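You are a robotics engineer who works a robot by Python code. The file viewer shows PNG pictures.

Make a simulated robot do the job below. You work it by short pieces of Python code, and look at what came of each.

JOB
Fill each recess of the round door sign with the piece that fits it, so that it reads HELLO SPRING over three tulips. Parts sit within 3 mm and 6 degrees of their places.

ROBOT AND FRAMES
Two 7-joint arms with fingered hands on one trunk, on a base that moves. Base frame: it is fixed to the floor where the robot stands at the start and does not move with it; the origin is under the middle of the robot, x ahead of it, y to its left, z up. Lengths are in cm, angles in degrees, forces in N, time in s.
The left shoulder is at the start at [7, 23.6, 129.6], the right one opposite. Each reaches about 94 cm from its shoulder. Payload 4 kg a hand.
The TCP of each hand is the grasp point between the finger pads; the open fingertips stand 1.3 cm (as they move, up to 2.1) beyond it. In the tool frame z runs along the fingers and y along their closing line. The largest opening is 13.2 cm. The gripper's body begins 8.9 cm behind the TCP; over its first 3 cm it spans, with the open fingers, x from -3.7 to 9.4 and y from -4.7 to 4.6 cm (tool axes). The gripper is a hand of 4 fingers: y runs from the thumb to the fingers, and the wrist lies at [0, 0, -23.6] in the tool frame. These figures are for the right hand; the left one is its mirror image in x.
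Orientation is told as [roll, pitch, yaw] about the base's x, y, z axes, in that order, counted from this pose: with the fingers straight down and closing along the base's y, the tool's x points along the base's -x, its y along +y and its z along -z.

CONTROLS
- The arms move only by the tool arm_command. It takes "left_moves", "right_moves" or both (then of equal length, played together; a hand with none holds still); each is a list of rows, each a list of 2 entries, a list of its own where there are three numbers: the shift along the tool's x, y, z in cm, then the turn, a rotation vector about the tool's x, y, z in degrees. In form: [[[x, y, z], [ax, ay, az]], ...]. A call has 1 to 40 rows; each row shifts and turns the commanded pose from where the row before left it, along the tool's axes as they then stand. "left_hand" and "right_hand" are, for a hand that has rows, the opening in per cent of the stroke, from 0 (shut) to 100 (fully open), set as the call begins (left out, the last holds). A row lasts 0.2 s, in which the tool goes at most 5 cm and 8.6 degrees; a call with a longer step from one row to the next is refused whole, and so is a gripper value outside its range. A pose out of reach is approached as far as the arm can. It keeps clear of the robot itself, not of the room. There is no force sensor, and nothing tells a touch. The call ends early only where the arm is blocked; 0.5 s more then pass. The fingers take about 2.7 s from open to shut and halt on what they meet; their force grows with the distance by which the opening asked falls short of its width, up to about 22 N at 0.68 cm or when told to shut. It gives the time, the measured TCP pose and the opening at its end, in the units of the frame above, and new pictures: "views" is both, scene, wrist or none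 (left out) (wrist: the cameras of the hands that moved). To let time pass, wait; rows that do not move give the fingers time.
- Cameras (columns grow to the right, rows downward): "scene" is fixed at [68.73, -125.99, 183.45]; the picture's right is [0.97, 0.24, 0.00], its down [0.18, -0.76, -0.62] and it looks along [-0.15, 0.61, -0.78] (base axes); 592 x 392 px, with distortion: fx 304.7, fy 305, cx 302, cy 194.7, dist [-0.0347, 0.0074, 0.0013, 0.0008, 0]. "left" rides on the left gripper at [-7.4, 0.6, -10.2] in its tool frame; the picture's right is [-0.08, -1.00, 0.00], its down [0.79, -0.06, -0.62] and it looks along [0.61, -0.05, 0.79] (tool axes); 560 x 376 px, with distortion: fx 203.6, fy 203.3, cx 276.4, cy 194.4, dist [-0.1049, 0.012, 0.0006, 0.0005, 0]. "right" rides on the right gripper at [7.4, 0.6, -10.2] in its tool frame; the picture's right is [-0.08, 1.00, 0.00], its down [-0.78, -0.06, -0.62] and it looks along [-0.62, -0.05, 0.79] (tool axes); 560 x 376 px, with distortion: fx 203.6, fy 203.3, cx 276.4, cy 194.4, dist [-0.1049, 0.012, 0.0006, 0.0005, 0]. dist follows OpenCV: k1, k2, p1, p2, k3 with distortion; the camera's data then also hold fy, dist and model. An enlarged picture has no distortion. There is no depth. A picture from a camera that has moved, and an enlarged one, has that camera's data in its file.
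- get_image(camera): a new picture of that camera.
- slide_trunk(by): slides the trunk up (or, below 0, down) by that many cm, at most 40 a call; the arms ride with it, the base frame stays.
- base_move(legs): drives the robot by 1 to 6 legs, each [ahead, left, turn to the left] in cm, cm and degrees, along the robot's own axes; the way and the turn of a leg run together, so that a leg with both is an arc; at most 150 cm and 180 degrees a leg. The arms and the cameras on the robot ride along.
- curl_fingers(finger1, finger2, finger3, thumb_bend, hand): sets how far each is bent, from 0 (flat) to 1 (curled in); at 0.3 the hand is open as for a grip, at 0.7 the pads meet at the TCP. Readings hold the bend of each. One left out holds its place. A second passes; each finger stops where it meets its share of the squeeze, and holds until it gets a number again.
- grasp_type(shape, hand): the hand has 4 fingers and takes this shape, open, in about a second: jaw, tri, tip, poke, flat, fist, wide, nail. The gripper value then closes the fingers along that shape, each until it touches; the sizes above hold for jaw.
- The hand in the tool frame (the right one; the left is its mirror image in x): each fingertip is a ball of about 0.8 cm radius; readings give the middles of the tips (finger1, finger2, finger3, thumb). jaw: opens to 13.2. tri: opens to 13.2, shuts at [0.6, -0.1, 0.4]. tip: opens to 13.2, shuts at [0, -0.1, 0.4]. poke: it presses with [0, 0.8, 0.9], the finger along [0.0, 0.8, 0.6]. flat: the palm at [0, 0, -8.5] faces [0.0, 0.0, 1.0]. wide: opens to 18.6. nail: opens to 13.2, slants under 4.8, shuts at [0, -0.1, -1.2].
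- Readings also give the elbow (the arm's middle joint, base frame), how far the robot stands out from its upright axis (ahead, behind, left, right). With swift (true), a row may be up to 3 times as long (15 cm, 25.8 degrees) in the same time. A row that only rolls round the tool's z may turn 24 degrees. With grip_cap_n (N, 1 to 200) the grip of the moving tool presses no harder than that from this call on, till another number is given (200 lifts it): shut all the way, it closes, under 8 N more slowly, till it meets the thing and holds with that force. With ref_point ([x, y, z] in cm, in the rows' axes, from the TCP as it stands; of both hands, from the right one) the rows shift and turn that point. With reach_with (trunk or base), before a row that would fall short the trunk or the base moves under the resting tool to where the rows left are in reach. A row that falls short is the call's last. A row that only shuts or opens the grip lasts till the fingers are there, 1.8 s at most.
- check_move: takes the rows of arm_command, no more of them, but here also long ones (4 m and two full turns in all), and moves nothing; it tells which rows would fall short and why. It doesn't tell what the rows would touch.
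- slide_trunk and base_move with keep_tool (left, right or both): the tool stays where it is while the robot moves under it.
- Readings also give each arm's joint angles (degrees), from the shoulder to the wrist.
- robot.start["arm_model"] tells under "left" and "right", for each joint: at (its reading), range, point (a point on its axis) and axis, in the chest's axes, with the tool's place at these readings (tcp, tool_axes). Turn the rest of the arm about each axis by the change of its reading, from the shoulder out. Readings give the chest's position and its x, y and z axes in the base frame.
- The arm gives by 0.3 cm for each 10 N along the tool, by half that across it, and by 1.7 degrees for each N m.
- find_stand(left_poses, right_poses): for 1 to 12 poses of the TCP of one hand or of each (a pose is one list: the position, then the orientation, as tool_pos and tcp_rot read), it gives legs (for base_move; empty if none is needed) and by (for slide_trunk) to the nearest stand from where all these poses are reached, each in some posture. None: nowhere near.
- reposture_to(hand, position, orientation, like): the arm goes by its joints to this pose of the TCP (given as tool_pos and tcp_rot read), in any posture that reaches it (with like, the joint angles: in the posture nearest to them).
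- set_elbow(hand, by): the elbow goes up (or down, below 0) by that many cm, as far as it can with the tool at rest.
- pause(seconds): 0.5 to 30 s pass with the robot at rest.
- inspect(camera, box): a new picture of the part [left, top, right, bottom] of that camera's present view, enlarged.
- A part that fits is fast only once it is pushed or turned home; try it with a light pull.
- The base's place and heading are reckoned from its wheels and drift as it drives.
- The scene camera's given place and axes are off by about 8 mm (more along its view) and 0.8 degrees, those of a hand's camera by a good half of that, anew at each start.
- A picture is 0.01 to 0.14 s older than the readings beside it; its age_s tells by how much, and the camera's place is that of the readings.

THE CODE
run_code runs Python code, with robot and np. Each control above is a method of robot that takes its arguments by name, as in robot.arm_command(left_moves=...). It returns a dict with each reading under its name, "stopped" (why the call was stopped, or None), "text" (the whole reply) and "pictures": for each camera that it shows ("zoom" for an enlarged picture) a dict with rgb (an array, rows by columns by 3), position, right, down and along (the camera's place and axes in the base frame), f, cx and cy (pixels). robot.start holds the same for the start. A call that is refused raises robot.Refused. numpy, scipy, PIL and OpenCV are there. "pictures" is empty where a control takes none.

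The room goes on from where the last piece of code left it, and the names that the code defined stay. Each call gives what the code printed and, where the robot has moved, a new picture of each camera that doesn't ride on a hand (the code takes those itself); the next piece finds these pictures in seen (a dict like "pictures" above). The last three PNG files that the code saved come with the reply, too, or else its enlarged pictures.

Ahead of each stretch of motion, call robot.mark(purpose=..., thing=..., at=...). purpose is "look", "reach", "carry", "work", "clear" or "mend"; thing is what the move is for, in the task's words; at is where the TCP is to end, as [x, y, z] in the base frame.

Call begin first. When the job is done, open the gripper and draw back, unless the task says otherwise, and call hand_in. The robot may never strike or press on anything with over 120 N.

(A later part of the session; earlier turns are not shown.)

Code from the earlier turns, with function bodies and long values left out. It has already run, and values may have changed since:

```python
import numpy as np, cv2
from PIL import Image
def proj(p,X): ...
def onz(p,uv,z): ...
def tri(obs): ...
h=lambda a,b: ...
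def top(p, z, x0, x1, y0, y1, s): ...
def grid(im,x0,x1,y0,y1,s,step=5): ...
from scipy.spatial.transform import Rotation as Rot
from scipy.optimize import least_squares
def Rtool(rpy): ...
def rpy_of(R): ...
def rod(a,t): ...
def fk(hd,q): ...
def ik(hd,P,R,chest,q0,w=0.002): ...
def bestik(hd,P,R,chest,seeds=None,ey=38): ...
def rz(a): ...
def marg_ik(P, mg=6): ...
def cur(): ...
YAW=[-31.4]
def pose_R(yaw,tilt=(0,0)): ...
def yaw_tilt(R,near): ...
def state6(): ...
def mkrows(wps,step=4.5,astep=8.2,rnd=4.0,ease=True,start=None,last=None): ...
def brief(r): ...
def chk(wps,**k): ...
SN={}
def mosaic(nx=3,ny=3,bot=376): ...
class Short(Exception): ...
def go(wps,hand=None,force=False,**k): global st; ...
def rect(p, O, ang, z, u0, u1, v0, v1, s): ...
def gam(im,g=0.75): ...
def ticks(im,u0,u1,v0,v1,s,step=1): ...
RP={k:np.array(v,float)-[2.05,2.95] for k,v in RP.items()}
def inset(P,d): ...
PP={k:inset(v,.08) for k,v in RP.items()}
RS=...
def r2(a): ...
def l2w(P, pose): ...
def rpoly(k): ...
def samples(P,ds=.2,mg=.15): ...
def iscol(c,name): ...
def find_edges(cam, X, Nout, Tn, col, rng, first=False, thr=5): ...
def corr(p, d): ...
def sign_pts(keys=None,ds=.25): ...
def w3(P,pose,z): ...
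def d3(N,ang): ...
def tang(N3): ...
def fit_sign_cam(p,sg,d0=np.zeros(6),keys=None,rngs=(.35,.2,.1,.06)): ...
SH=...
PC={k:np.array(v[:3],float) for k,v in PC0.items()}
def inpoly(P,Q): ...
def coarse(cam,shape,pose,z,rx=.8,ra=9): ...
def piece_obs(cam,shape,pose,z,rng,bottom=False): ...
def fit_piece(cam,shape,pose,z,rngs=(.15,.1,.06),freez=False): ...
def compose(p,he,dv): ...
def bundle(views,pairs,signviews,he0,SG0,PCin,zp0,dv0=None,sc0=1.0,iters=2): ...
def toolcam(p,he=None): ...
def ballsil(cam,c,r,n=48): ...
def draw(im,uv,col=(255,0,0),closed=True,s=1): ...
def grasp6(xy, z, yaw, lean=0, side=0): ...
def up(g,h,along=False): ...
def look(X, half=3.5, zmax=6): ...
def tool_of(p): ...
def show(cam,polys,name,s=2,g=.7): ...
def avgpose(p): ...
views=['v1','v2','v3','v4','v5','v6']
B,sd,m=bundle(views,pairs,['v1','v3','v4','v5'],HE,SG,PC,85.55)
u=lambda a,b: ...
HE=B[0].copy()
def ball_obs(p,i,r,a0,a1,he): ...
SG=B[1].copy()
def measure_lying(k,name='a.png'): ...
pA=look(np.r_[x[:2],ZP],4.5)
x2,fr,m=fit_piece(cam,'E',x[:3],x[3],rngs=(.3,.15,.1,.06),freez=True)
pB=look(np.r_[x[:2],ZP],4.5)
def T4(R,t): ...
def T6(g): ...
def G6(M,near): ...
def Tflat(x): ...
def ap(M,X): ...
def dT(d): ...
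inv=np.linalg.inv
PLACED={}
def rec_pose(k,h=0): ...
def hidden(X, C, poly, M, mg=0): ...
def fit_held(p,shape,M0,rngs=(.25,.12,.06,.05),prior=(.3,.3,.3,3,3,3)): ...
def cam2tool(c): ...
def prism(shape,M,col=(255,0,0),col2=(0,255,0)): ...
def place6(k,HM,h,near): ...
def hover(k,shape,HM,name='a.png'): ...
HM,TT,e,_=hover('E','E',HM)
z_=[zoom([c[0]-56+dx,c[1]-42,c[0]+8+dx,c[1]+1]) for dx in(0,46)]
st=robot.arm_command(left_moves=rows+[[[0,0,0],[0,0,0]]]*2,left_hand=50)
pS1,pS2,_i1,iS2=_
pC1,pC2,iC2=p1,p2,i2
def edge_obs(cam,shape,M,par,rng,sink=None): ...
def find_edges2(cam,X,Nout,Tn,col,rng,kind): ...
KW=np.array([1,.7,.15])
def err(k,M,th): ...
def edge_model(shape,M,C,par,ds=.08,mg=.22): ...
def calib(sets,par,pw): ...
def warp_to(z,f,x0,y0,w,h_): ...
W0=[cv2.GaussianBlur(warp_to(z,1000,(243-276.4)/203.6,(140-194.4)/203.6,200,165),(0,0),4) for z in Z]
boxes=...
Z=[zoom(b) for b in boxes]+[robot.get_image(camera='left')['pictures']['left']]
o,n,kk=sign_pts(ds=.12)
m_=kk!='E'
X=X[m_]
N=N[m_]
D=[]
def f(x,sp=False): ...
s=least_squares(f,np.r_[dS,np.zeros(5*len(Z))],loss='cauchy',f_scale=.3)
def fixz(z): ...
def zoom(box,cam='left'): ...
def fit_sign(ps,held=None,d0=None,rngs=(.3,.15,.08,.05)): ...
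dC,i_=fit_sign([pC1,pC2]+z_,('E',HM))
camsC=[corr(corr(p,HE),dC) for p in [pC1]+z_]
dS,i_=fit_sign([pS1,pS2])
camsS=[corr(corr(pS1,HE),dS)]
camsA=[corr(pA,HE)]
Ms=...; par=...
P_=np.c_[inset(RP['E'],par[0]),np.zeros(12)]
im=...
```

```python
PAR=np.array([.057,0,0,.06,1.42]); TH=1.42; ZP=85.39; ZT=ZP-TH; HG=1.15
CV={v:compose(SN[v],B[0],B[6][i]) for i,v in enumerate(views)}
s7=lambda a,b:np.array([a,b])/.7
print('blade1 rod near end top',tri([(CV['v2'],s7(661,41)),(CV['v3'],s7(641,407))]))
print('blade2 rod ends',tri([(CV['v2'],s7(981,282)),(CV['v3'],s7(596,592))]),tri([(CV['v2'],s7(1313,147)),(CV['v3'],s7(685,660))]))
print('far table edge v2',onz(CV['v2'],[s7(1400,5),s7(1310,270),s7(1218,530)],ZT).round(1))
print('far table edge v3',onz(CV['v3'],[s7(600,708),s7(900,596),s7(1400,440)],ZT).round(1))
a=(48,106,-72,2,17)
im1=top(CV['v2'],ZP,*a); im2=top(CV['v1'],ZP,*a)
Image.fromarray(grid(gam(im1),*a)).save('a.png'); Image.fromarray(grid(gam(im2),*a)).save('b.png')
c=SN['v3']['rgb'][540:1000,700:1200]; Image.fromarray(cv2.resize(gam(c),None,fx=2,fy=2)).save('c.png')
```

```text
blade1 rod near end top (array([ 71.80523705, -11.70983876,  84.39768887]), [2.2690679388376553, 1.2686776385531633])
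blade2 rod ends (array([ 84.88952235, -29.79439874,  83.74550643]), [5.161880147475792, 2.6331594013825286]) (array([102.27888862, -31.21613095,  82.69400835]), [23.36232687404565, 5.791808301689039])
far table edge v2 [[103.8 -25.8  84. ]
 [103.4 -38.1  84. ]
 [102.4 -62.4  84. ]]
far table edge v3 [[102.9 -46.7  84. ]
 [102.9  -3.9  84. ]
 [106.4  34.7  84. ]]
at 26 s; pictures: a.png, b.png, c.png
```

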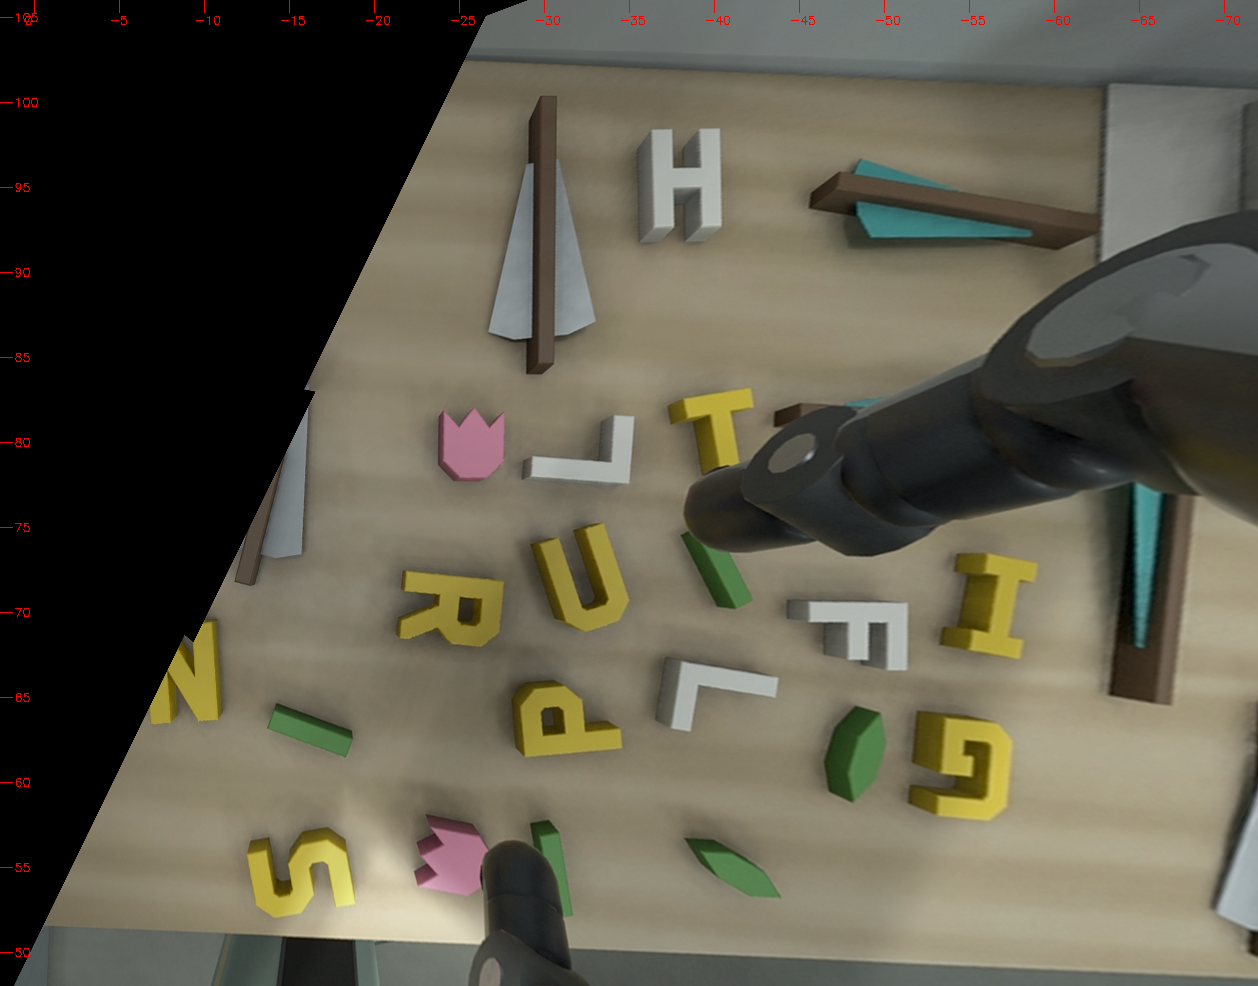

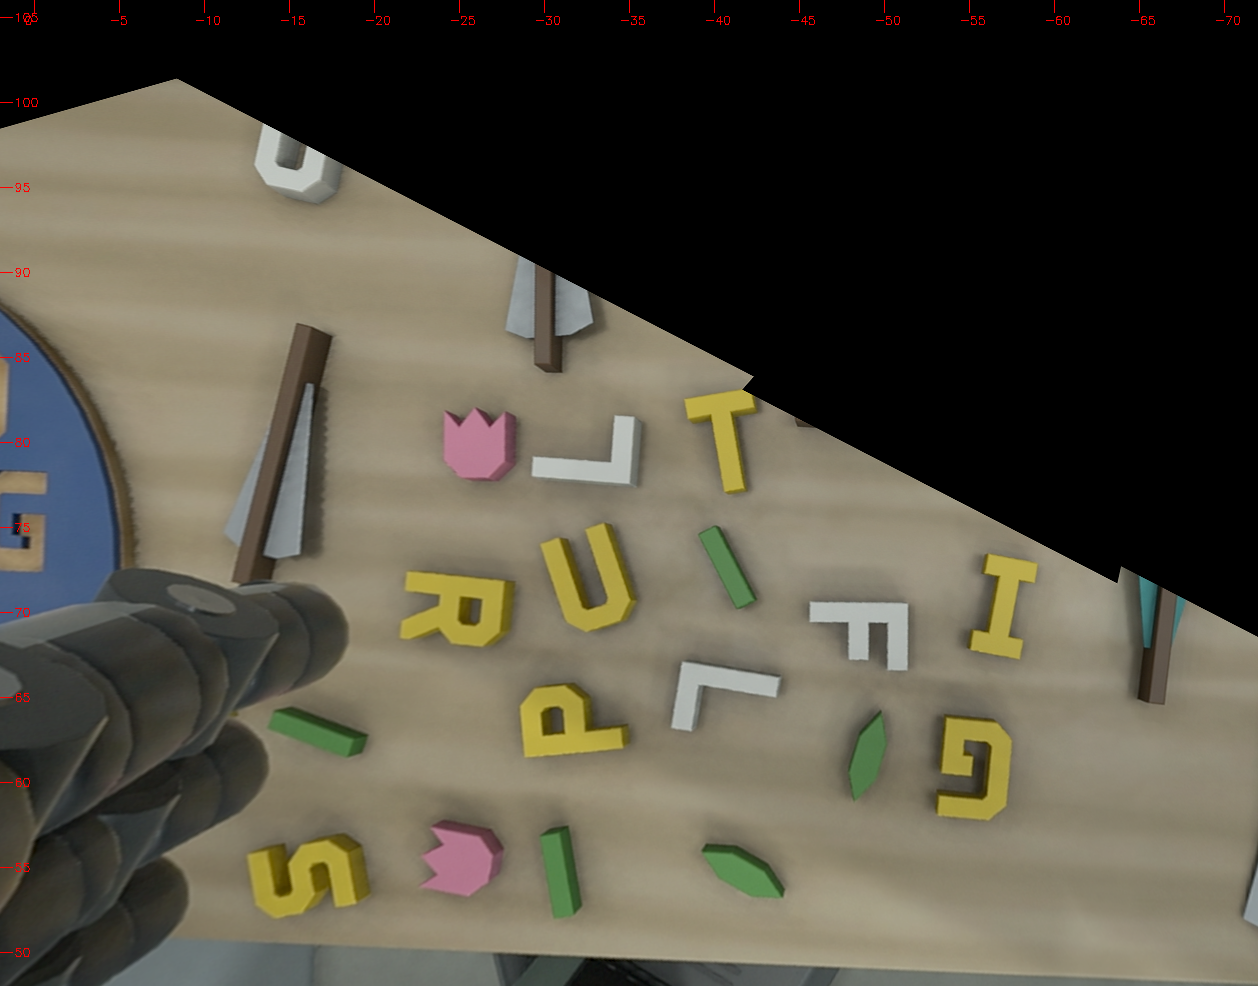

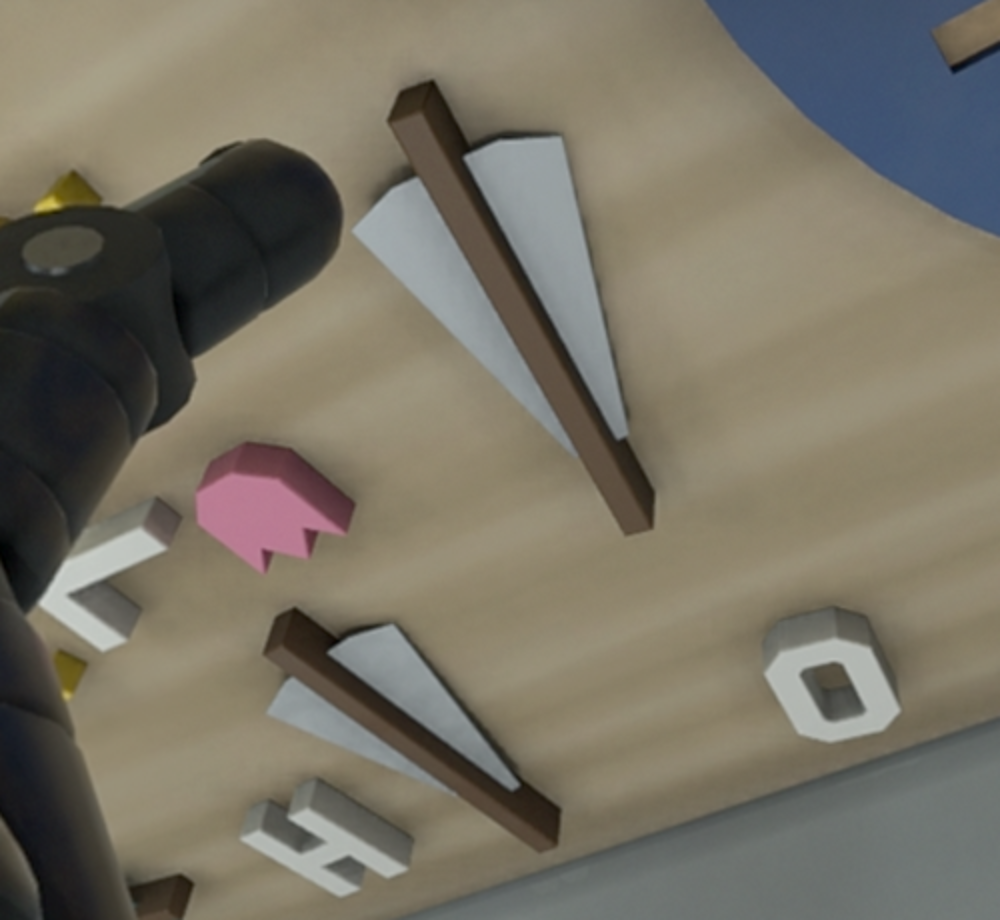

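```python
OBST={'U':[(74,-29.7),(69.8,-30.8),(68.8,-32.5),(70.7,-35),(75.2,-33.6)],'T':[(82.4,-38.3),(81.3,-38.5),(77,-40.6),(77.1,-41.8),(82,-42.3),(83.1,-42.1)],
'F':[(70.6,-45.6),(69.4,-45.6),(67.2,-47.9),(66.6,-51.3),(70.5,-51.4)],'b1':[(71.7,-11.7),(71.6,-13),(73.3,-15.8),(86.7,-16.6),(87,-15.3),(74.3,-9.8)],
'b2':[(84.6,-29.4),(84.6,-30.7),(87.2,-33),(100.4,-30.7),(100.4,-29.5),(86.5,-26.7)],'b3':[(96,-47),(92,-48),(92,-63),(94,-63),(97,-48.5)],'b4':[(82.3,-45),(80.7,-45),(78,-58),(81,-61.5),(84.5,-58)],'b5':[(64.6,-65),(64.6,-66.5),(78,-70),(81,-67),(78,-63.5)]}
OBST={k:np.array(v,float) for k,v in OBST.items()}
OBST['sign']=SG[:2]+19*np.c_[np.cos(np.arange(48)*np.pi/24),np.sin(np.arange(48)*np.pi/24)]
GONE={'E'}
def pdist(P,Q):
    a=P[None]; e=(np.roll(P,-1,0)-P)[None]; w=Q[:,None]-a; t=((w*e).sum(2)/(e*e).sum(2)).clip(0,1)
    d=np.linalg.norm(w-t[...,None]*e,axis=2).min(1); return np.where(inpoly(P,Q),-d,d)
def room(polys,c,yaw,w):
    a=np.radians(yaw); ty=np.array([-np.sin(a),np.cos(a)]); ex=.35+.25*(1-min(w,6)/6)
    F=c+np.outer(w/2+.8+np.linspace(0,ex,4),ty); T=c-np.outer(w/2+.97+np.linspace(0,ex*.6,4),ty); o=[]
    for Q,r in((F,.82),(T,.98)):
        d={k:pdist(P,Q).min()-r for k,P in polys.items()}; k=min(d,key=d.get); o.append((k,round(float(d[k]),2)))
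    return o
# piece, recess, pinch middle (u,v), width, yaw of the tool minus the piece's angle
PLAN=[('Lb','L1',(-1.3,0),5.79,270),('R','R',(0,.7),3.99,180),('P','P',(-1.25,0),5.79,90),('H','H',(-1.25,0),5.79,90),('S','S',(-.7,0),5.79,90),
('N','N',(0,0),3.99,180),('G','G',(0,0),5.79,-90),('I','I',(0,0),5.79,90),('La','L2',(-1.4,-.2),1.19,0),('O','O',(0,0),3.99,180)]
def plancheck(plan):
    gone=set(GONE); placed=set(PLACED)
    for k,r_,c,w,dy in plan:
        po={**OBST,**{j:l2w(PP[SH[j]],PC[j]) for j in PC if j not in gone and j!=k}}; rp=rec_pose(r_)
        print(k,r_,'yaw',round(PC[k][2]+dy),round(rp[2]+dy),'pick',room(po,l2w([c],PC[k])[0],PC[k][2]+dy,w+1.2),'place',room({j:l2w(PP[RS[j][0]],rec_pose(j)) for j in placed},l2w([c],rp)[0],rp[2]+dy,w+.6))
        gone.add(k); placed.add(r_)
plancheck(PLAN)
def fit_rigid(cams,shape,M0,sig,rngs=(.15,.08,.04),sink=False,Mi=None):
    x=np.zeros(6)
    if Mi is not None: e=inv(M0)@Mi; x=np.r_[e[:3,3],np.degrees(Rot.from_matrix(e[:3,:3]).as_rotvec())]
    for rng in rngs:
        D=[(cam,edge_obs(cam,shape,M0@dT(x),PAR,rng,sink)) for cam in cams]
        Xs=[edge_model(shape,M0@dT(x),cam['position'],PAR)[0] for cam in cams]
        def f(x):
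            M=M0@dT(x)
            return np.concatenate([((proj(cam,ap(M,X[ok]))-uv[ok])*ni[ok]).sum(1)*1000/cam['f']*KW[kind[ok]] for (cam,(ok,uv,ni,kind)),X in zip(D,Xs)]+[np.repeat(x/sig*.5,36)])
        s=least_squares(f,x,loss='soft_l1',f_scale=.6); x=s.x
    ok,_,_,kind=D[0][1]; r=s.fun[:ok.sum()]; kk=kind[ok]
    return M0@dT(x),dict(n=[int((kk==j).sum()) for j in range(3)],res=round(float(np.median(abs(r[kk<2]))),2),p90=round(float(np.percentile(abs(r[kk<2]),90)),2),d=x.round(2).tolist())
def prism(shape,M):
    P=np.c_[inset(PP[shape],-.023),np.zeros(len(PP[shape]))]; return [(ap(M,P),(255,0,0)),(ap(M,P-[0,0,TH]),(0,255,0))]
def x4(M,near): 
    y=np.degrees(np.arctan2(M[1,1],M[0,1])); return np.r_[M[:2,3],y+360*np.round((near-y)/360),M[2,3]]
def measure_lying(k,name='a.png',x0=None):
    p=look(np.r_[PC[k][:2],ZP],3.8); p['P'],p['R']=cur(); avgpose(p); cam=corr(p,HE); T=tool_of(p)
    x,_=coarse(cam,SH[k],PC[k] if x0 is None else x0[:3],ZP,ra=4.5); x=fit_piece(cam,SH[k],x,ZP)[0]
    M,i=fit_rigid([cam],SH[k],Tflat(x),[1,1,.1,.2,.2,5]); x=x4(M,PC[k][2])
    print('piece',k,x.round(2),i,'tool',T.round(2))
    if name: show(cam,prism(SH[k],M),name,1.3)
    return x,T,i
for c_,M0_,sk in((camsC[:1],Tflat(rec_pose('E',.1)),False),(camsS,Tflat(rec_pose('E',-.3)),True)):
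    M,i=fit_rigid(c_,'E',M0_,[.3,.3,.3,1,1,2],sink=sk); print(i,err('E',M,TH).round(3))
```

```text
Lb L1 yaw 171 267 pick [('F', 2.35), ('U', 2.96)] place [('E', 1.34), ('E', 1.27)]
R R yaw 84 177 pick [('P', 3.34), ('U', 3.04)] place [('L1', 2.83), ('E', 2.67)]
P P yaw 185 87 pick [('U', 6.09), ('Tb', 4.31)] place [('R', 3.71), ('E', 0.86)]
H H yaw 91 87 pick [('b2', 4.0), ('b2', 5.24)] place [('P', 1.01), ('E', 3.6)]
S S yaw 190 87 pick [('Tb', 1.47), ('Sa', 9.49)] place [('P', 3.18), ('H', 0.31)]
N N yaw 184 177 pick [('Sa', 2.17), ('sign', 0.51)] place [('L1', 8.99), ('R', 3.77)]
G G yaw 85 -93 pick [('Fb', 5.76), ('I', 1.26)] place [('N', 2.52), ('N', 2.42)]
I I yaw 79 87 pick [('F', 4.15), ('b4', 2.11)] place [('N', 2.52), ('L1', -0.39)]
La L2 yaw 86 -3 pick [('U', 0.2), ('b2', 3.27)] place [('L1', 0.71), ('L1', 2.94)]
O O yaw 168 177 pick [('b2', 8.83), ('b1', 11.09)] place [('G', 3.53), ('L2', 0.75)]
{'n': [158, 79, 49], 'res': 0.16, 'p90': 0.67, 'd': [-0.03, 0.03, -0.12, 0.02, 0.64, -0.04]} [-0.049  0.027 -0.015  0.022  0.642 -0.038]
{'n': [177, 0, 52], 'res': 0.16, 'p90': 0.64, 'd': [0.05, 0.02, -0.15, 0.07, 0.33, -0.3]} [ 0.045  0.026 -0.451  0.075  0.332 -0.297]
at 26 s; pictures: none, as the robot has not moved
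```

```python
PLAN[7]=('I','I',(0,0),1.19,180)
NAME={'Lb':'letter L','La':'letter L',**{k:'letter '+k for k in 'HEOSPRING'},**{k:'tulip blossom' for k in('Ta','Tb','Tc')},**{k:'tulip stem' for k in('Sa','Sb','Sc')},**{k:'tulip leaf' for k in('Fa','Fb','Fc','Fd')}}
pct=lambda w:float(np.clip(w/13.2*100,0,100))
J={}
def start_job(k,r_,c,w,dy,yaw,lean=0,more=1.2):
    # yaw: roughly the unwrapped yaw wanted at the pick
    J.clear(); J.update(k=k,r=r_,c=c,w=w,dy=dy+360*np.round((yaw-PC[k][2]-dy)/360),lean=lean,sh=SH[k],more=more)
def grasp_of(x): return grasp6(l2w([J['c']],x[:3])[0],x[3]-TH+HG,x[2]+J['dy'],J['lean'],J.get('side',0))
def approach(via=[],hand=True,h=4,**kw):
    g=grasp_of(np.r_[PC[J['k']],ZP]); robot.mark(purpose='reach',thing=NAME[J['k']],at=g[:3].tolist())
    go(list(via)+[up(g,h,True)],hand=pct(J['w']+J['more']) if hand else None,**kw)
    J['x'],J['T'],J['i']=measure_lying(J['k']); print('move',(grasp_of(J['x'])-J['T']).round(2),'bend',st['left_bend'])
def descend():
    assert J['i']['res']<.8 and np.hypot(*(J['x'][:2]-PC[J['k']][:2]))<1.2,'check the fit'
    go([grasp_of(J['x'])],start=J['T'],step=2)
    J['x'],J['T'],J['i']=measure_lying(J['k'],'b.png',J['x']); print('left to go',(grasp_of(J['x'])-J['T']).round(2))
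Z0=[[0,0,0],[0,0,0]]
def close(n=3):
    global st
    g=grasp_of(J['x']); assert np.linalg.norm((g-J['T'])[:3])<.5
    rows,Q=mkrows([g],start=J['T'])
    st=robot.arm_command(left_moves=rows+[Z0]*n,left_hand=0,grip_cap_n=8); brief(st); print(st['left_bend'],st['left_fingertips'])
    M0=inv(T6(g))@Tflat(J['x']); p=look(np.r_[J['x'][:2],ZP],3.8); cam=toolcam(p)
    J['HM'],i=fit_rigid([cam],J['sh'],M0,[.3,.3,.12,1,1,3],rngs=(.3,.15,.08,.04)); print('in hand',i); show(cam,prism(J['sh'],J['HM']),'b.png',1.3)
    GONE.add(J['k'])
robot.mark(purpose='clear',thing='letter E',at=(state6()[:3]+[0,0,3.5]).tolist())
start_job(*PLAN[0],170)
a=state6(); a[2]+=3.8
approach([a],rnd=2)
```

```text
t 30.6 pos [65.95, -41.0, 89.44] rot [-0.1, -0.3, 170.5] w 7.08 q [84.3, 13.2, -112.2, 92.4, -66.6, -6.4, 100.9] elb [73.99, -16.11, 132.48] chest 137.05 
piece Lb [ 64.75 -40.6  -99.47  85.37] {'n': [120, 84, 62], 'res': 0.28, 'p90': 0.58, 'd': [0.02, 0.01, -0.02, -0.02, 0.05, -0.26]} tool [ 65.99 -40.96  89.48 170.56   0.16   0.31]
move [ 0.03  0.11 -3.94 -0.02 -0.16 -0.31] bend [0.01, 0.48, 0.01, 0.49]
at 31 s; pictures: scene, a.png
```

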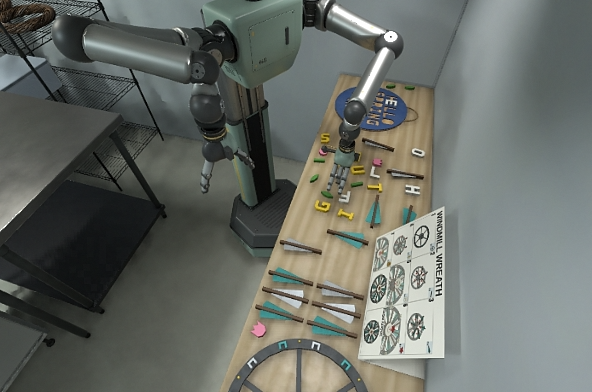

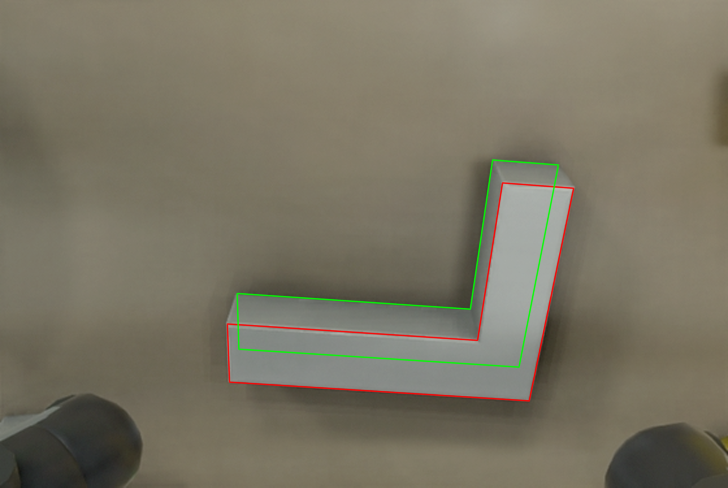

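```python
descend(); close()
```

```text
t 31.8 pos [65.95, -40.77, 85.64] rot [0.0, 0.2, 170.6] w 7.08 q [80.4, 12.3, -114.1, 88.7, -63.5, -9.3, 98.4] elb [73.38, -16.55, 130.1] chest 137.05 
piece Lb [ 64.7  -40.67 -99.5   85.37] {'n': [120, 86, 62], 'res': 0.34, 'p90': 0.66, 'd': [0.02, 0.0, -0.02, -0.0, 0.03, -0.26]} tool [ 65.95 -40.79  85.65 170.63  -0.05  -0.23]
left to go [ 0.03 -0.12 -0.12 -0.13  0.05  0.23]
t 33.1 pos [65.86, -40.97, 85.55] rot [0.2, -0.2, 170.6] w 5.38 q [80.2, 12.2, -114.1, 88.1, -63.2, -8.7, 97.8] elb [73.32, -16.77, 130.04] chest 137.05 
[0.03, 0.54, 0.03, 0.53] [[-2.23, 10.0, -1.01], [0.02, 3.42, 0.55], [2.29, 10.01, -0.97], [-0.04, -3.68, 0.48]]
in hand {'n': [117, 80, 62], 'res': 0.32, 'p90': 0.63, 'd': [-0.03, -0.04, 0.04, 0.23, 0.48, -0.13]}
at 33 s; pictures: scene, b.png
```

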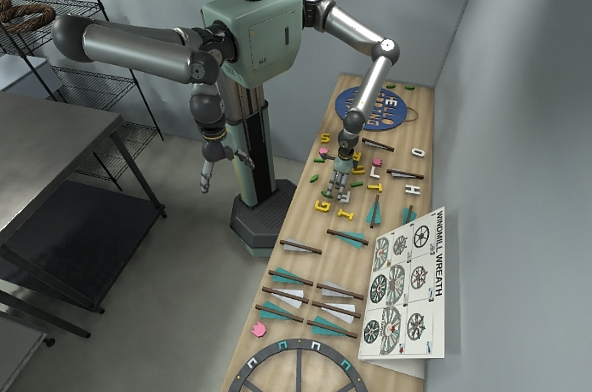

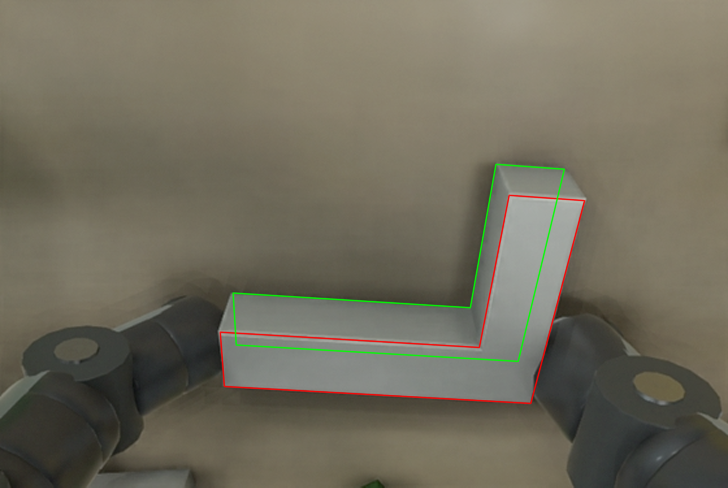

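```python
LOG=[]
def place6(k,HM,h,near,off=(0,0,0)):
    M=Tflat(rec_pose(k,h))@dT(np.r_[off[0],off[1],0,0,0,off[2]])@T4(rz(J.get('flip',0)),[0,0,0])
    return G6(M@inv(HM),near)
def hover(name='a.png',sig=(.1,.1,.1,1,1,1.5),rngs=(.2,.1,.05,.04)):
    k,shape,HM=J['r'],J['sh'],J['HM']
    X=(T6(state6())@HM)[:3,3]; p1=look(X,4.0); p2=look(X-[0,0,1.5],10)
    d,i2=fit_sign([p1,p2],(shape,HM)); cam=corr(corr(p1,HE),d); TT=cam2tool(cam)
    h0=err(k,TT@HM,TH)[2]
    M,i1=fit_rigid([cam],shape,TT@HM,np.array(sig),rngs=rngs,sink=h0<-.06); J['HM']=inv(TT)@M
    e=err(k,M@T4(rz(-J.get('flip',0)),[0,0,0]),TH); J['e']=e; J['TT']=G6(TT,YAW[0]); J['pics']=(p1,p2,d,cam)
    tips=ap(TT,np.array(st['left_fingertips']))[:,2]-SG[3]-[.8,.8,.8,.97]
    print(' held',i1,'\n sign',i2); print(' FOOT u,v,h',e[:3].round(3),'tilts,turn',e[3:].round(2),'tips over sign',tips.round(2),'bend',st['left_bend'])
    LOG.append((k,st['time_s'],e.copy(),J['TT'].copy()))
    show(cam,prism(shape,M)+[(w3(rpoly(r_),SG,SG[3]),(255,255,0)) for r_ in RS if r_ not in PLACED and np.hypot(*(rec_pose(r_)[:2]-X[:2]))<9],name,1.5)
    return e
def carry(yaw,via=[],h=.7,**kw):
    g=place6(J['r'],J['HM'],h,yaw); robot.mark(purpose='carry',thing=NAME[J['k']],at=place6(J['r'],J['HM'],-.2,yaw)[:3].tolist())
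    a=state6(); a[2]=90.5; b=g.copy(); b[2]=90.5
    go([a]+list(via)+[b,g],rnd=2.5,**kw); return hover()
def lower(h,step=1,off=(0,0,0),name='a.png'):
    go([place6(J['r'],J['HM'],h,YAW[0],off)],start=J['TT'],step=step,ease=False); return hover(name)
carry(267);
```

```text
t 37.3 pos [83.59, 15.23, 87.51] rot [0.1, -0.2, -92.8] w 5.23 q [77.1, 89.6, -111.9, 91.3, -55.0, -0.7, 120.1] elb [62.35, 25.43, 135.04] chest 136.88 
 held {'n': [111, 50, 62], 'res': 0.19, 'p90': 0.59, 'd': [-0.0, 0.07, -0.01, -0.43, 0.33, -0.03]} 
 sign {'n': [164, 1587], 'res': [0.49, 0.2], 'd': [0.08, 0.02, 0.04, -0.11, -0.05, 0.1]}
 FOOT u,v,h [-0.039  0.316  0.455] tilts,turn [-0.24  0.64 -0.45] tips over sign [1.18 0.67 1.21 0.69] bend [0.16, 0.54, 0.16, 0.54]
at 37 s; pictures: scene, a.png
```

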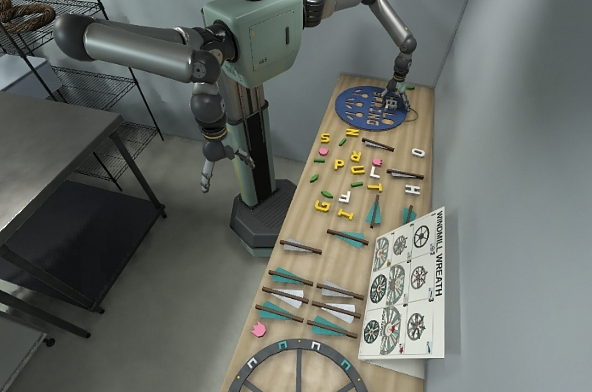

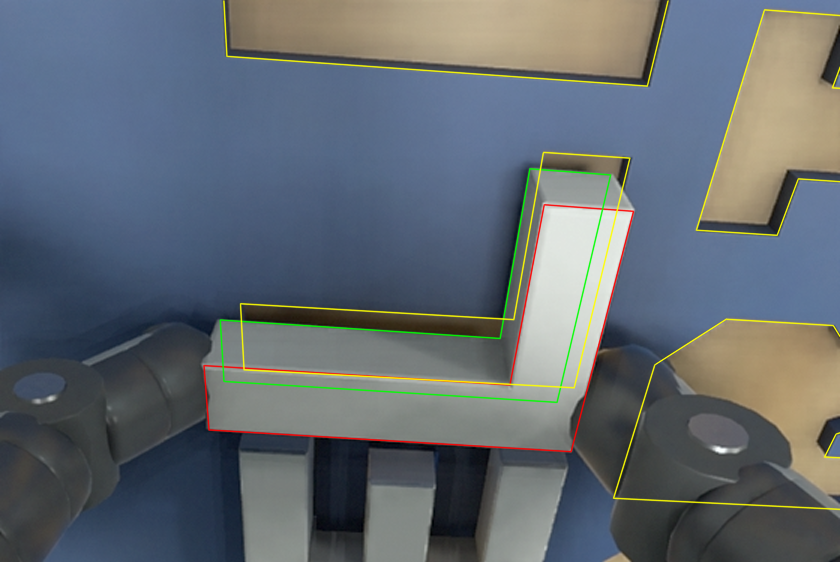

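```python
lower(.15);
```

```text
t 37.8 pos [83.25, 15.04, 87.23] rot [0.1, -0.9, -92.2] w 5.23 q [76.7, 90.3, -112.2, 91.7, -53.7, -0.2, 120.3] elb [62.08, 25.76, 134.84] chest 136.88 
 held {'n': [111, 39, 59], 'res': 0.18, 'p90': 0.47, 'd': [0.0, 0.0, -0.0, -0.09, 0.2, 0.04]} 
 sign {'n': [217, 1627], 'res': [0.46, 0.2], 'd': [-0.03, -0.04, -0.03, -0.04, -0.02, 0.08]}
 FOOT u,v,h [-0.017 -0.011  0.278] tilts,turn [-0.14 -0.04  0.12] tips over sign [1.06 0.49 1.01 0.49] bend [0.16, 0.54, 0.16, 0.54]
at 38 s; pictures: scene, a.png
```

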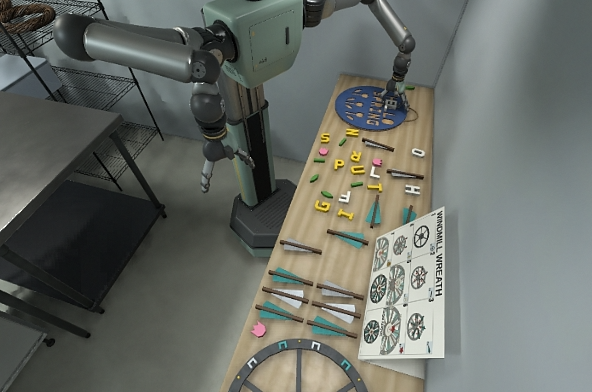

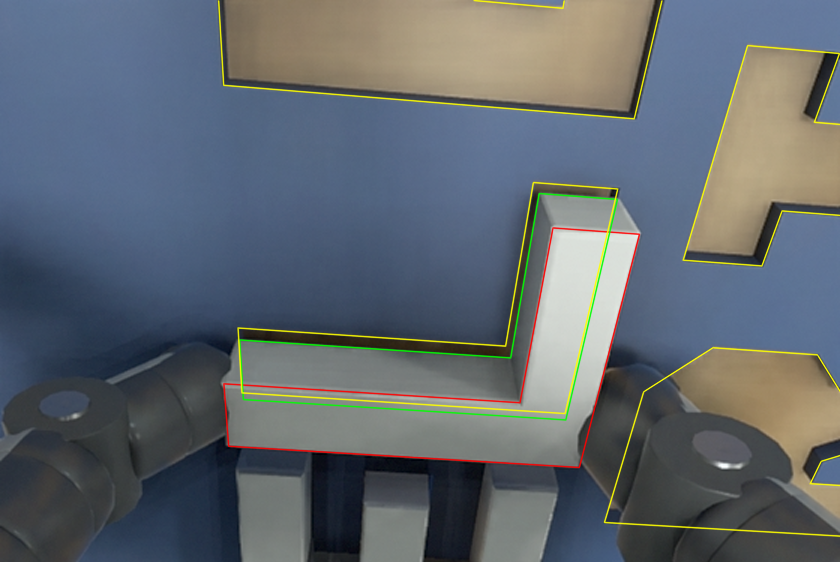

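```python
lower(-.17,.3);
```

```text
t 38.5 pos [83.13, 15.14, 86.96] rot [0.2, -1.1, -92.2] w 5.24 q [76.3, 89.9, -112.4, 91.3, -52.9, 0.0, 120.3] elb [62.35, 25.69, 135.05] chest 136.95 
 held {'n': [111, 34, 62], 'res': 0.14, 'p90': 0.39, 'd': [-0.0, -0.03, 0.06, 0.6, -0.41, -0.38]} 
 sign {'n': [162, 1544], 'res': [0.57, 0.19], 'd': [0.08, -0.12, -0.04, -0.08, -0.05, 0.07]}
 FOOT u,v,h [0.079 0.048 0.033] tilts,turn [ 0.59 -0.51 -0.3 ] tips over sign [0.77 0.15 0.72 0.17] bend [0.16, 0.54, 0.16, 0.54]
at 39 s; pictures: scene, a.png
```

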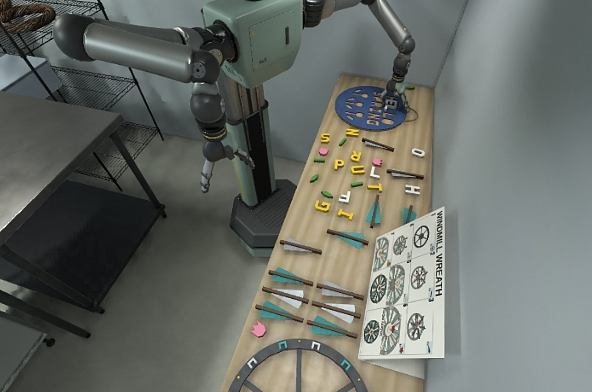

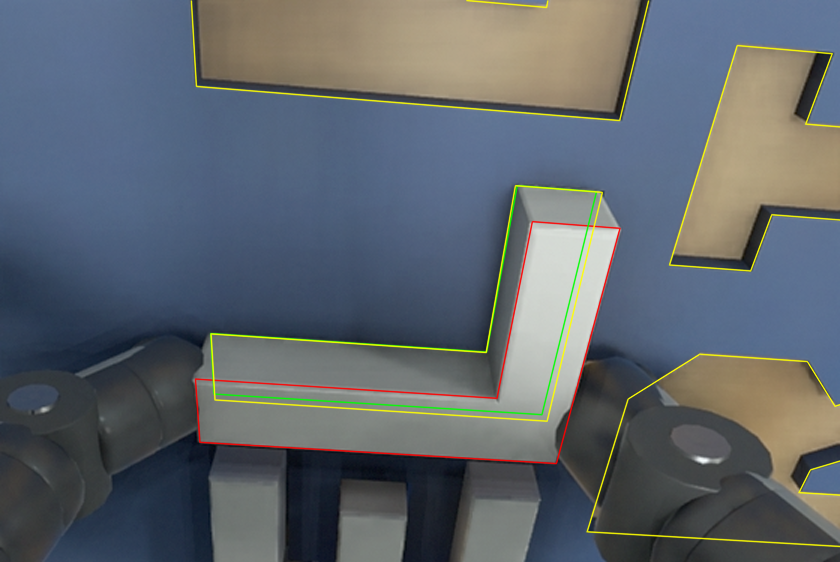

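```python
def slide(gain=1.1,dz=0,extra=(0,0),n=2):
    e=J['e']; rp=rec_pose(J['r']); TT=T6(J['TT']); c=(TT@J['HM'])[:3,3]
    dxy=r2(rp[2]-90)@(-gain*e[:2]+extra)
    M=T4(np.eye(3),np.r_[c[:2]+dxy,c[2]+dz])@T4(rz(-e[5]),[0,0,0])@T4(np.eye(3),-c)@TT
    g=G6(M,YAW[0]); t0=J['TT'].copy(); L=max(np.linalg.norm((g-t0)[:3]),1e-3)
    go([g],start=t0,step=L/n*1.01,ease=False); e=hover(); print(' cmd',(g-t0).round(3),'did',(J['TT']-t0).round(3)); return e
slide();
```

```text
t 39.0 pos [83.32, 15.11, 86.82] rot [0.2, -1.2, -92.3] w 5.24 q [76.3, 90.1, -112.4, 91.4, -52.9, 0.0, 120.2] elb [62.35, 25.69, 135.05] chest 136.94 
 held {'n': [111, 35, 60], 'res': 0.26, 'p90': 0.5, 'd': [0.02, -0.01, 0.0, 0.19, -0.45, -0.14]} 
 sign {'n': [139, 1523], 'res': [0.4, 0.19], 'd': [-0.05, 0.02, -0.08, -0.01, -0.1, 0.07]}
 FOOT u,v,h [0.032 0.031 0.032] tilts,turn [ 0.8 -1.  -0.5] tips over sign [0.78 0.15 0.72 0.17] bend [0.16, 0.54, 0.16, 0.54]
 cmd [-0.056  0.089  0.     0.298  0.001 -0.006] did [-0.008  0.075 -0.002 -0.052 -0.039 -0.018]
at 39 s; pictures: scene, a.png
```

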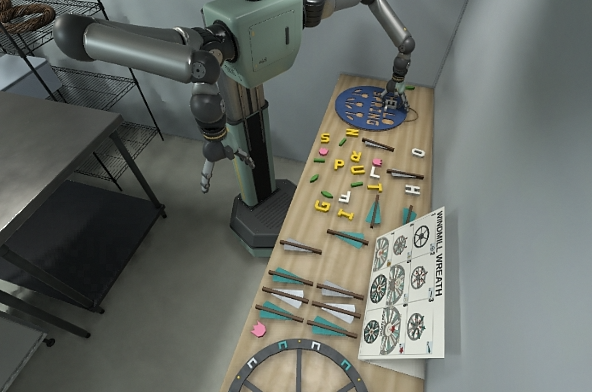

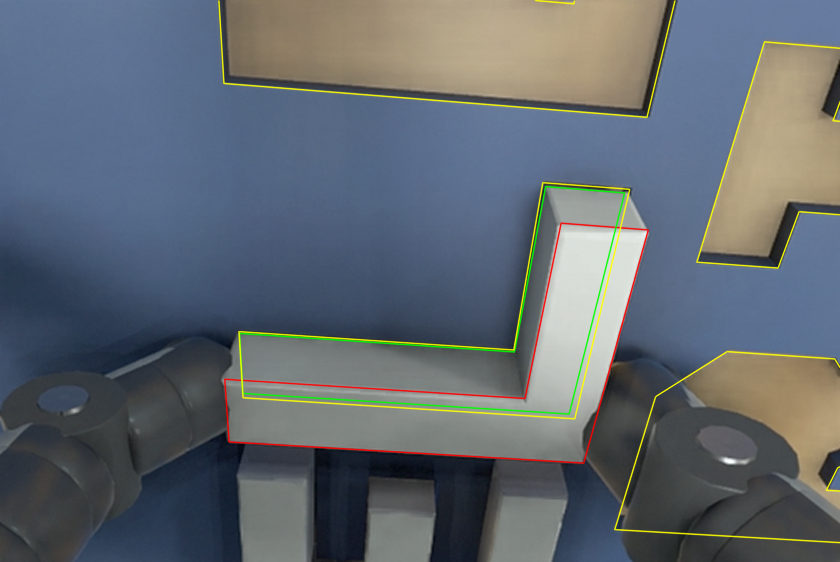

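```python
slide(1.5);
```

```text
t 39.7 pos [83.1, 15.19, 86.95] rot [0.4, -1.1, -91.8] w 5.24 q [76.2, 90.4, -112.4, 91.8, -52.7, -0.2, 120.7] elb [62.14, 25.85, 134.96] chest 136.94 
 held {'n': [111, 18, 62], 'res': 0.27, 'p90': 0.59, 'd': [-0.02, 0.04, -0.05, -0.63, 0.38, 0.48]} 
 sign {'n': [193, 1583], 'res': [0.61, 0.18], 'd': [0.02, 0.03, -0.08, -0.05, -0.1, 0.12]}
 FOOT u,v,h [-0.02  -0.063 -0.004] tilts,turn [ 0.27 -0.62  0.5 ] tips over sign [0.8  0.21 0.75 0.17] bend [0.16, 0.54, 0.16, 0.54]
 cmd [-0.055  0.051  0.     0.495  0.002 -0.01 ] did [-0.128  0.028  0.009  0.517 -0.01  -0.11 ]
at 40 s; pictures: scene, a.png
```

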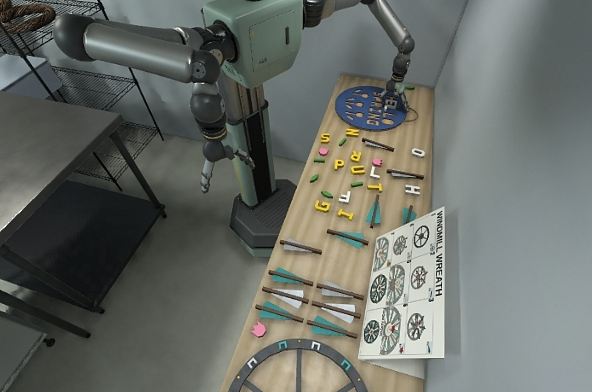

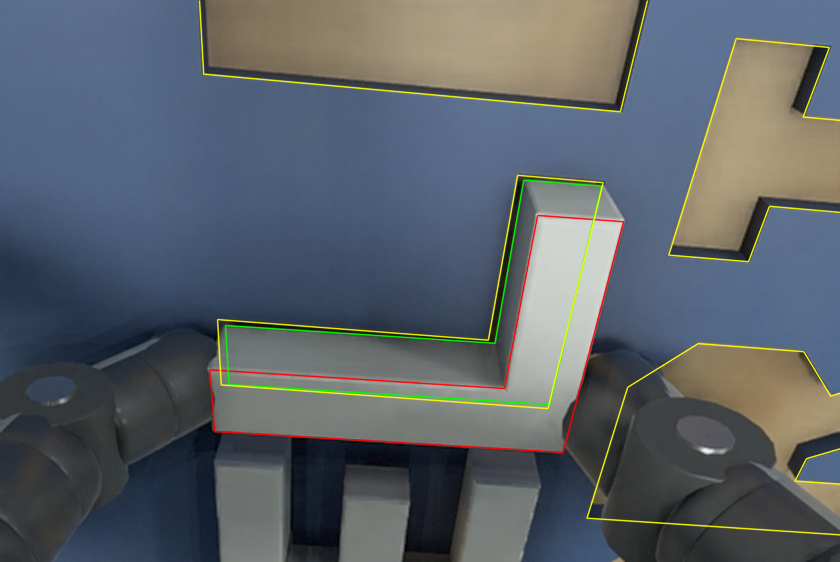

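```python
slide(.9,dz=-.12,n=3);
```

```text
t 40.4 pos [83.09, 15.2, 86.94] rot [0.4, -1.0, -91.8] w 5.24 q [76.1, 90.3, -112.4, 91.7, -52.7, -0.2, 120.7] elb [61.88, 25.79, 134.93] chest 136.95 
 held {'n': [111, 19, 62], 'res': 0.23, 'p90': 0.52, 'd': [-0.0, 0.0, -0.0, -0.19, 0.08, 0.07]} 
 sign {'n': [225, 1612], 'res': [0.51, 0.19], 'd': [0.02, 0.05, -0.08, 0.0, -0.11, 0.11]}
 FOOT u,v,h [-0.041 -0.087 -0.004] tilts,turn [ 0.11 -0.54  0.56] tips over sign [0.81 0.21 0.75 0.17] bend [0.16, 0.54, 0.16, 0.54]
 cmd [ 0.067 -0.021 -0.12  -0.498 -0.003  0.01 ] did [-0.023  0.015  0.001 -0.006  0.006 -0.028]
at 40 s; pictures: scene, a.png
```

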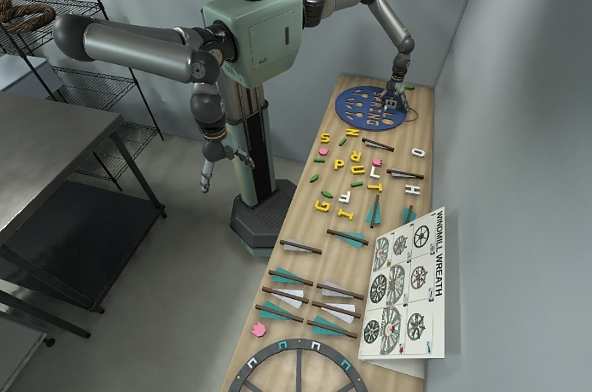

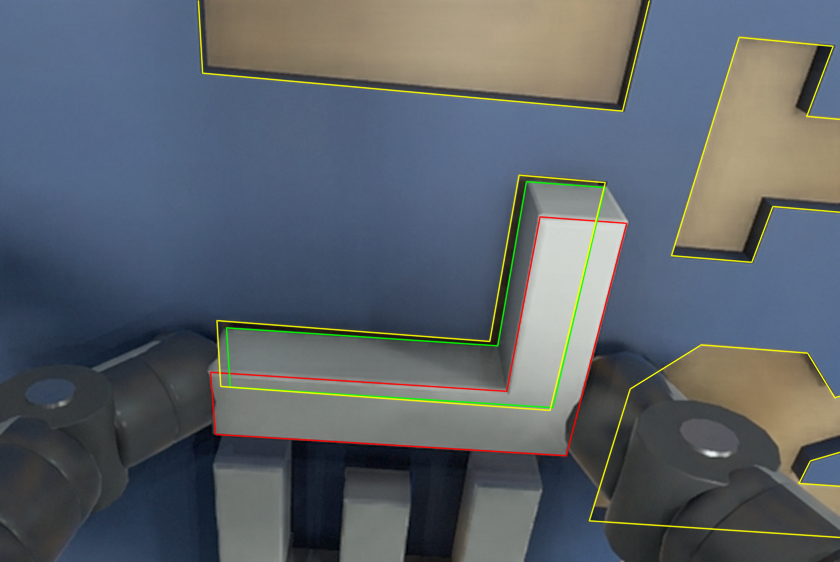

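```python
X=(T6(state6())@J['HM'])[:3,3]; p=look(X+[0,1,0],5.2); cam=toolcam(p); ft=st['left_fingertips']; print(ft)
show(cam,[(ballsil(cam,ft[1],.8),(255,0,0)),(ballsil(cam,ft[3],.97),(255,0,0))],'a.png',2.6,.5)
q=zoom([368,88,410,116],'scene'); Image.fromarray(cv2.resize(gam(q['rgb'],.6),None,fx=1.6,fy=1.6)).save('b.png')
```

```text
[[-2.33, 8.74, 0.02], [-0.03, 3.51, 0.53], [2.26, 8.73, -0.02], [0.07, -3.68, 0.34]]
at 40 s; pictures: a.png, b.png
```

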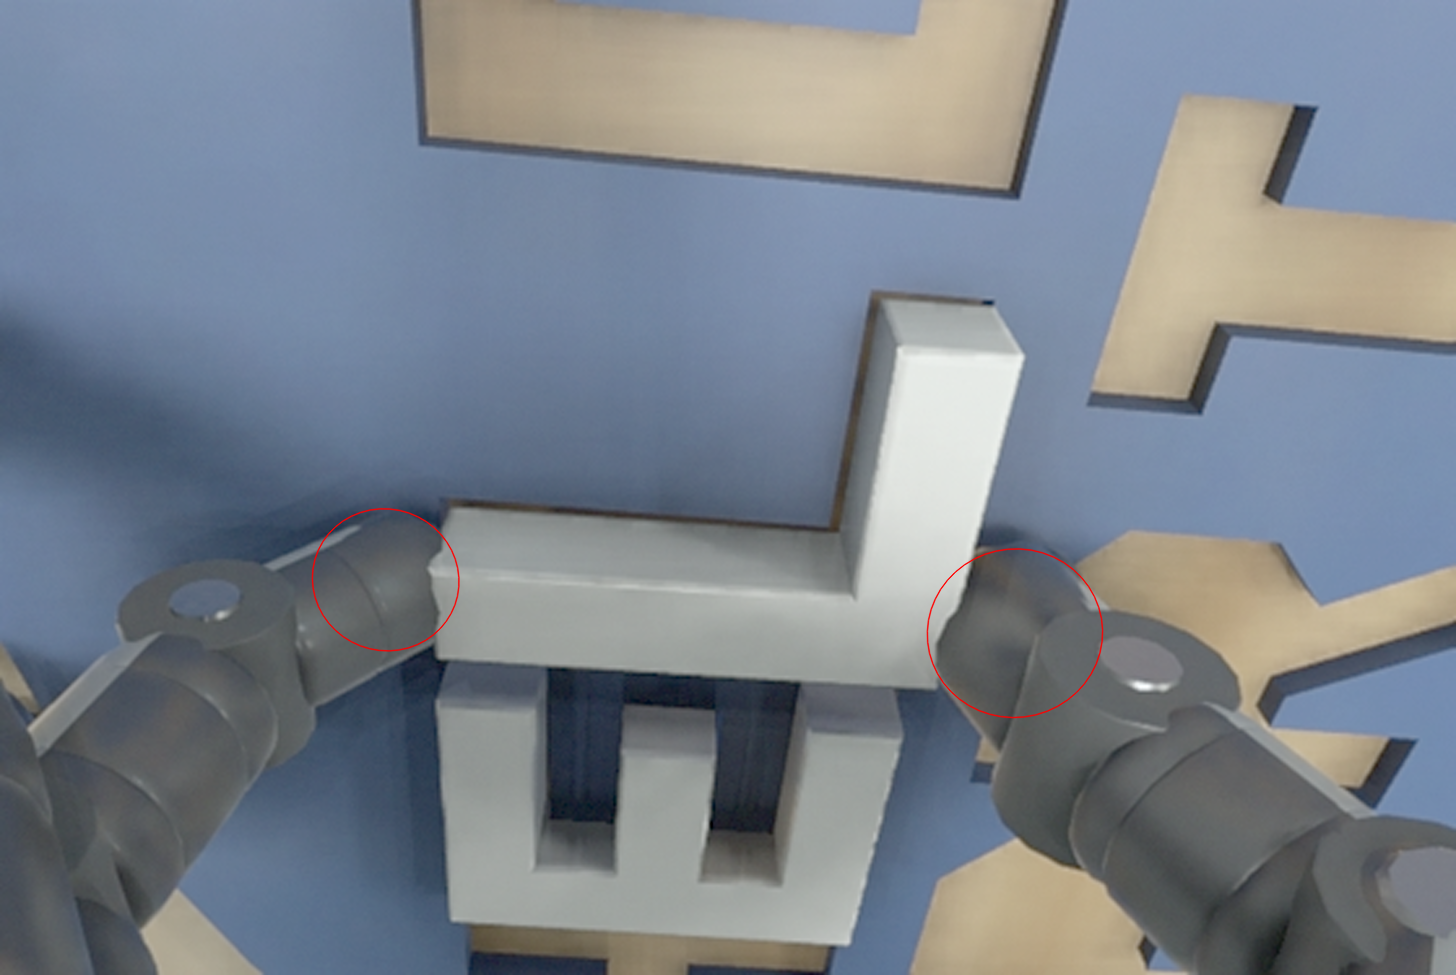

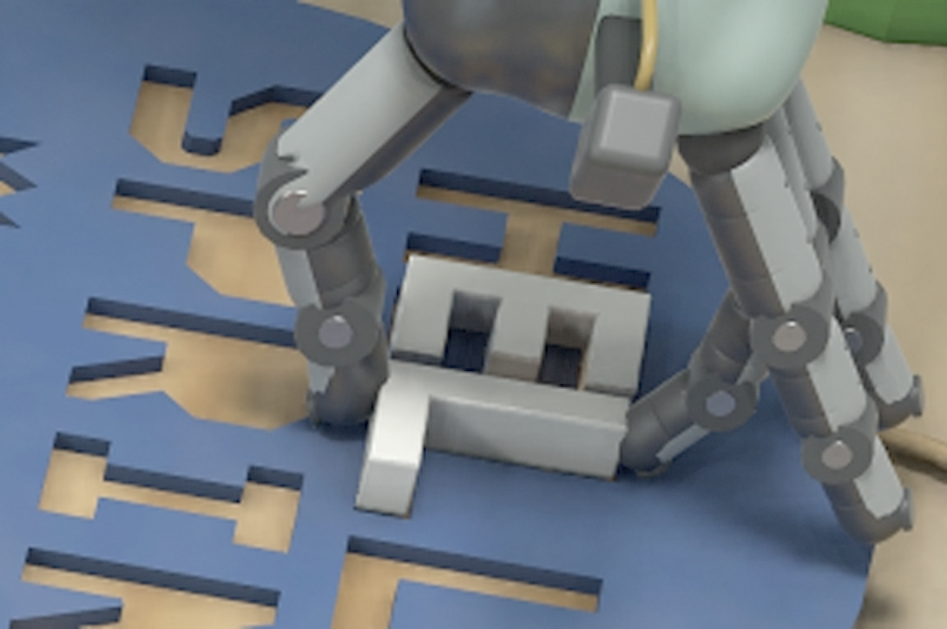

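```python
robot.mark(purpose='mend',thing='letter L',at=place6('L1',J['HM'],0,YAW[0])[:3].tolist())
I0=place6('L1',J['HM'],0,YAW[0]); TT1=[l for l in LOG if l[0]=='L1'][1][3]
J['C']=TT1+[.011-.033,-.017+.102,-.278-.418,-.12+.175,0,0]; print(I0-J['C'])
def vert(C,g,top,n=4):
    # from the commanded pose C: over g at height top, then straight down to g
    global st
    a=g.copy(); a[2]+=top
    rows=mkrows([a],start=C,step=1.5,ease=False)[0]+mkrows([g],start=a,step=top/n*1.01,ease=False)[0]
    st=robot.arm_command(left_moves=rows); YAW[0]=state6()[3]; brief(st); J['C']=g.copy()
    if st['stopped'] or 'out of reach' in st['text']: print(st['text'])
vert(J['C'],place6('L1',J['HM'],.06,YAW[0]),.7,3); hover();
```

```text
[ 0.02697394 -0.11487486  0.41382866 -0.19634571  0.42825007 -0.18998351]
t 41.6 pos [83.19, 15.07, 87.26] rot [0.2, -0.6, -92.3] w 5.28 q [76.2, 90.2, -111.6, 92.1, -54.0, -0.8, 120.6] elb [62.12, 25.79, 134.86] chest 136.93 
 held {'n': [110, 41, 62], 'res': 0.22, 'p90': 0.48, 'd': [0.01, -0.07, 0.03, 0.57, 0.01, 0.3]} 
 sign {'n': [218, 1633], 'res': [0.41, 0.19], 'd': [-0.0, 0.05, -0.05, -0.08, -0.05, 0.09]}
 FOOT u,v,h [ 0.081 -0.085  0.351] tilts,turn [ 0.46 -0.01  0.38] tips over sign [1.09 0.54 1.08 0.48] bend [0.16, 0.55, 0.16, 0.54]
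at 42 s; pictures: scene, a.png
```

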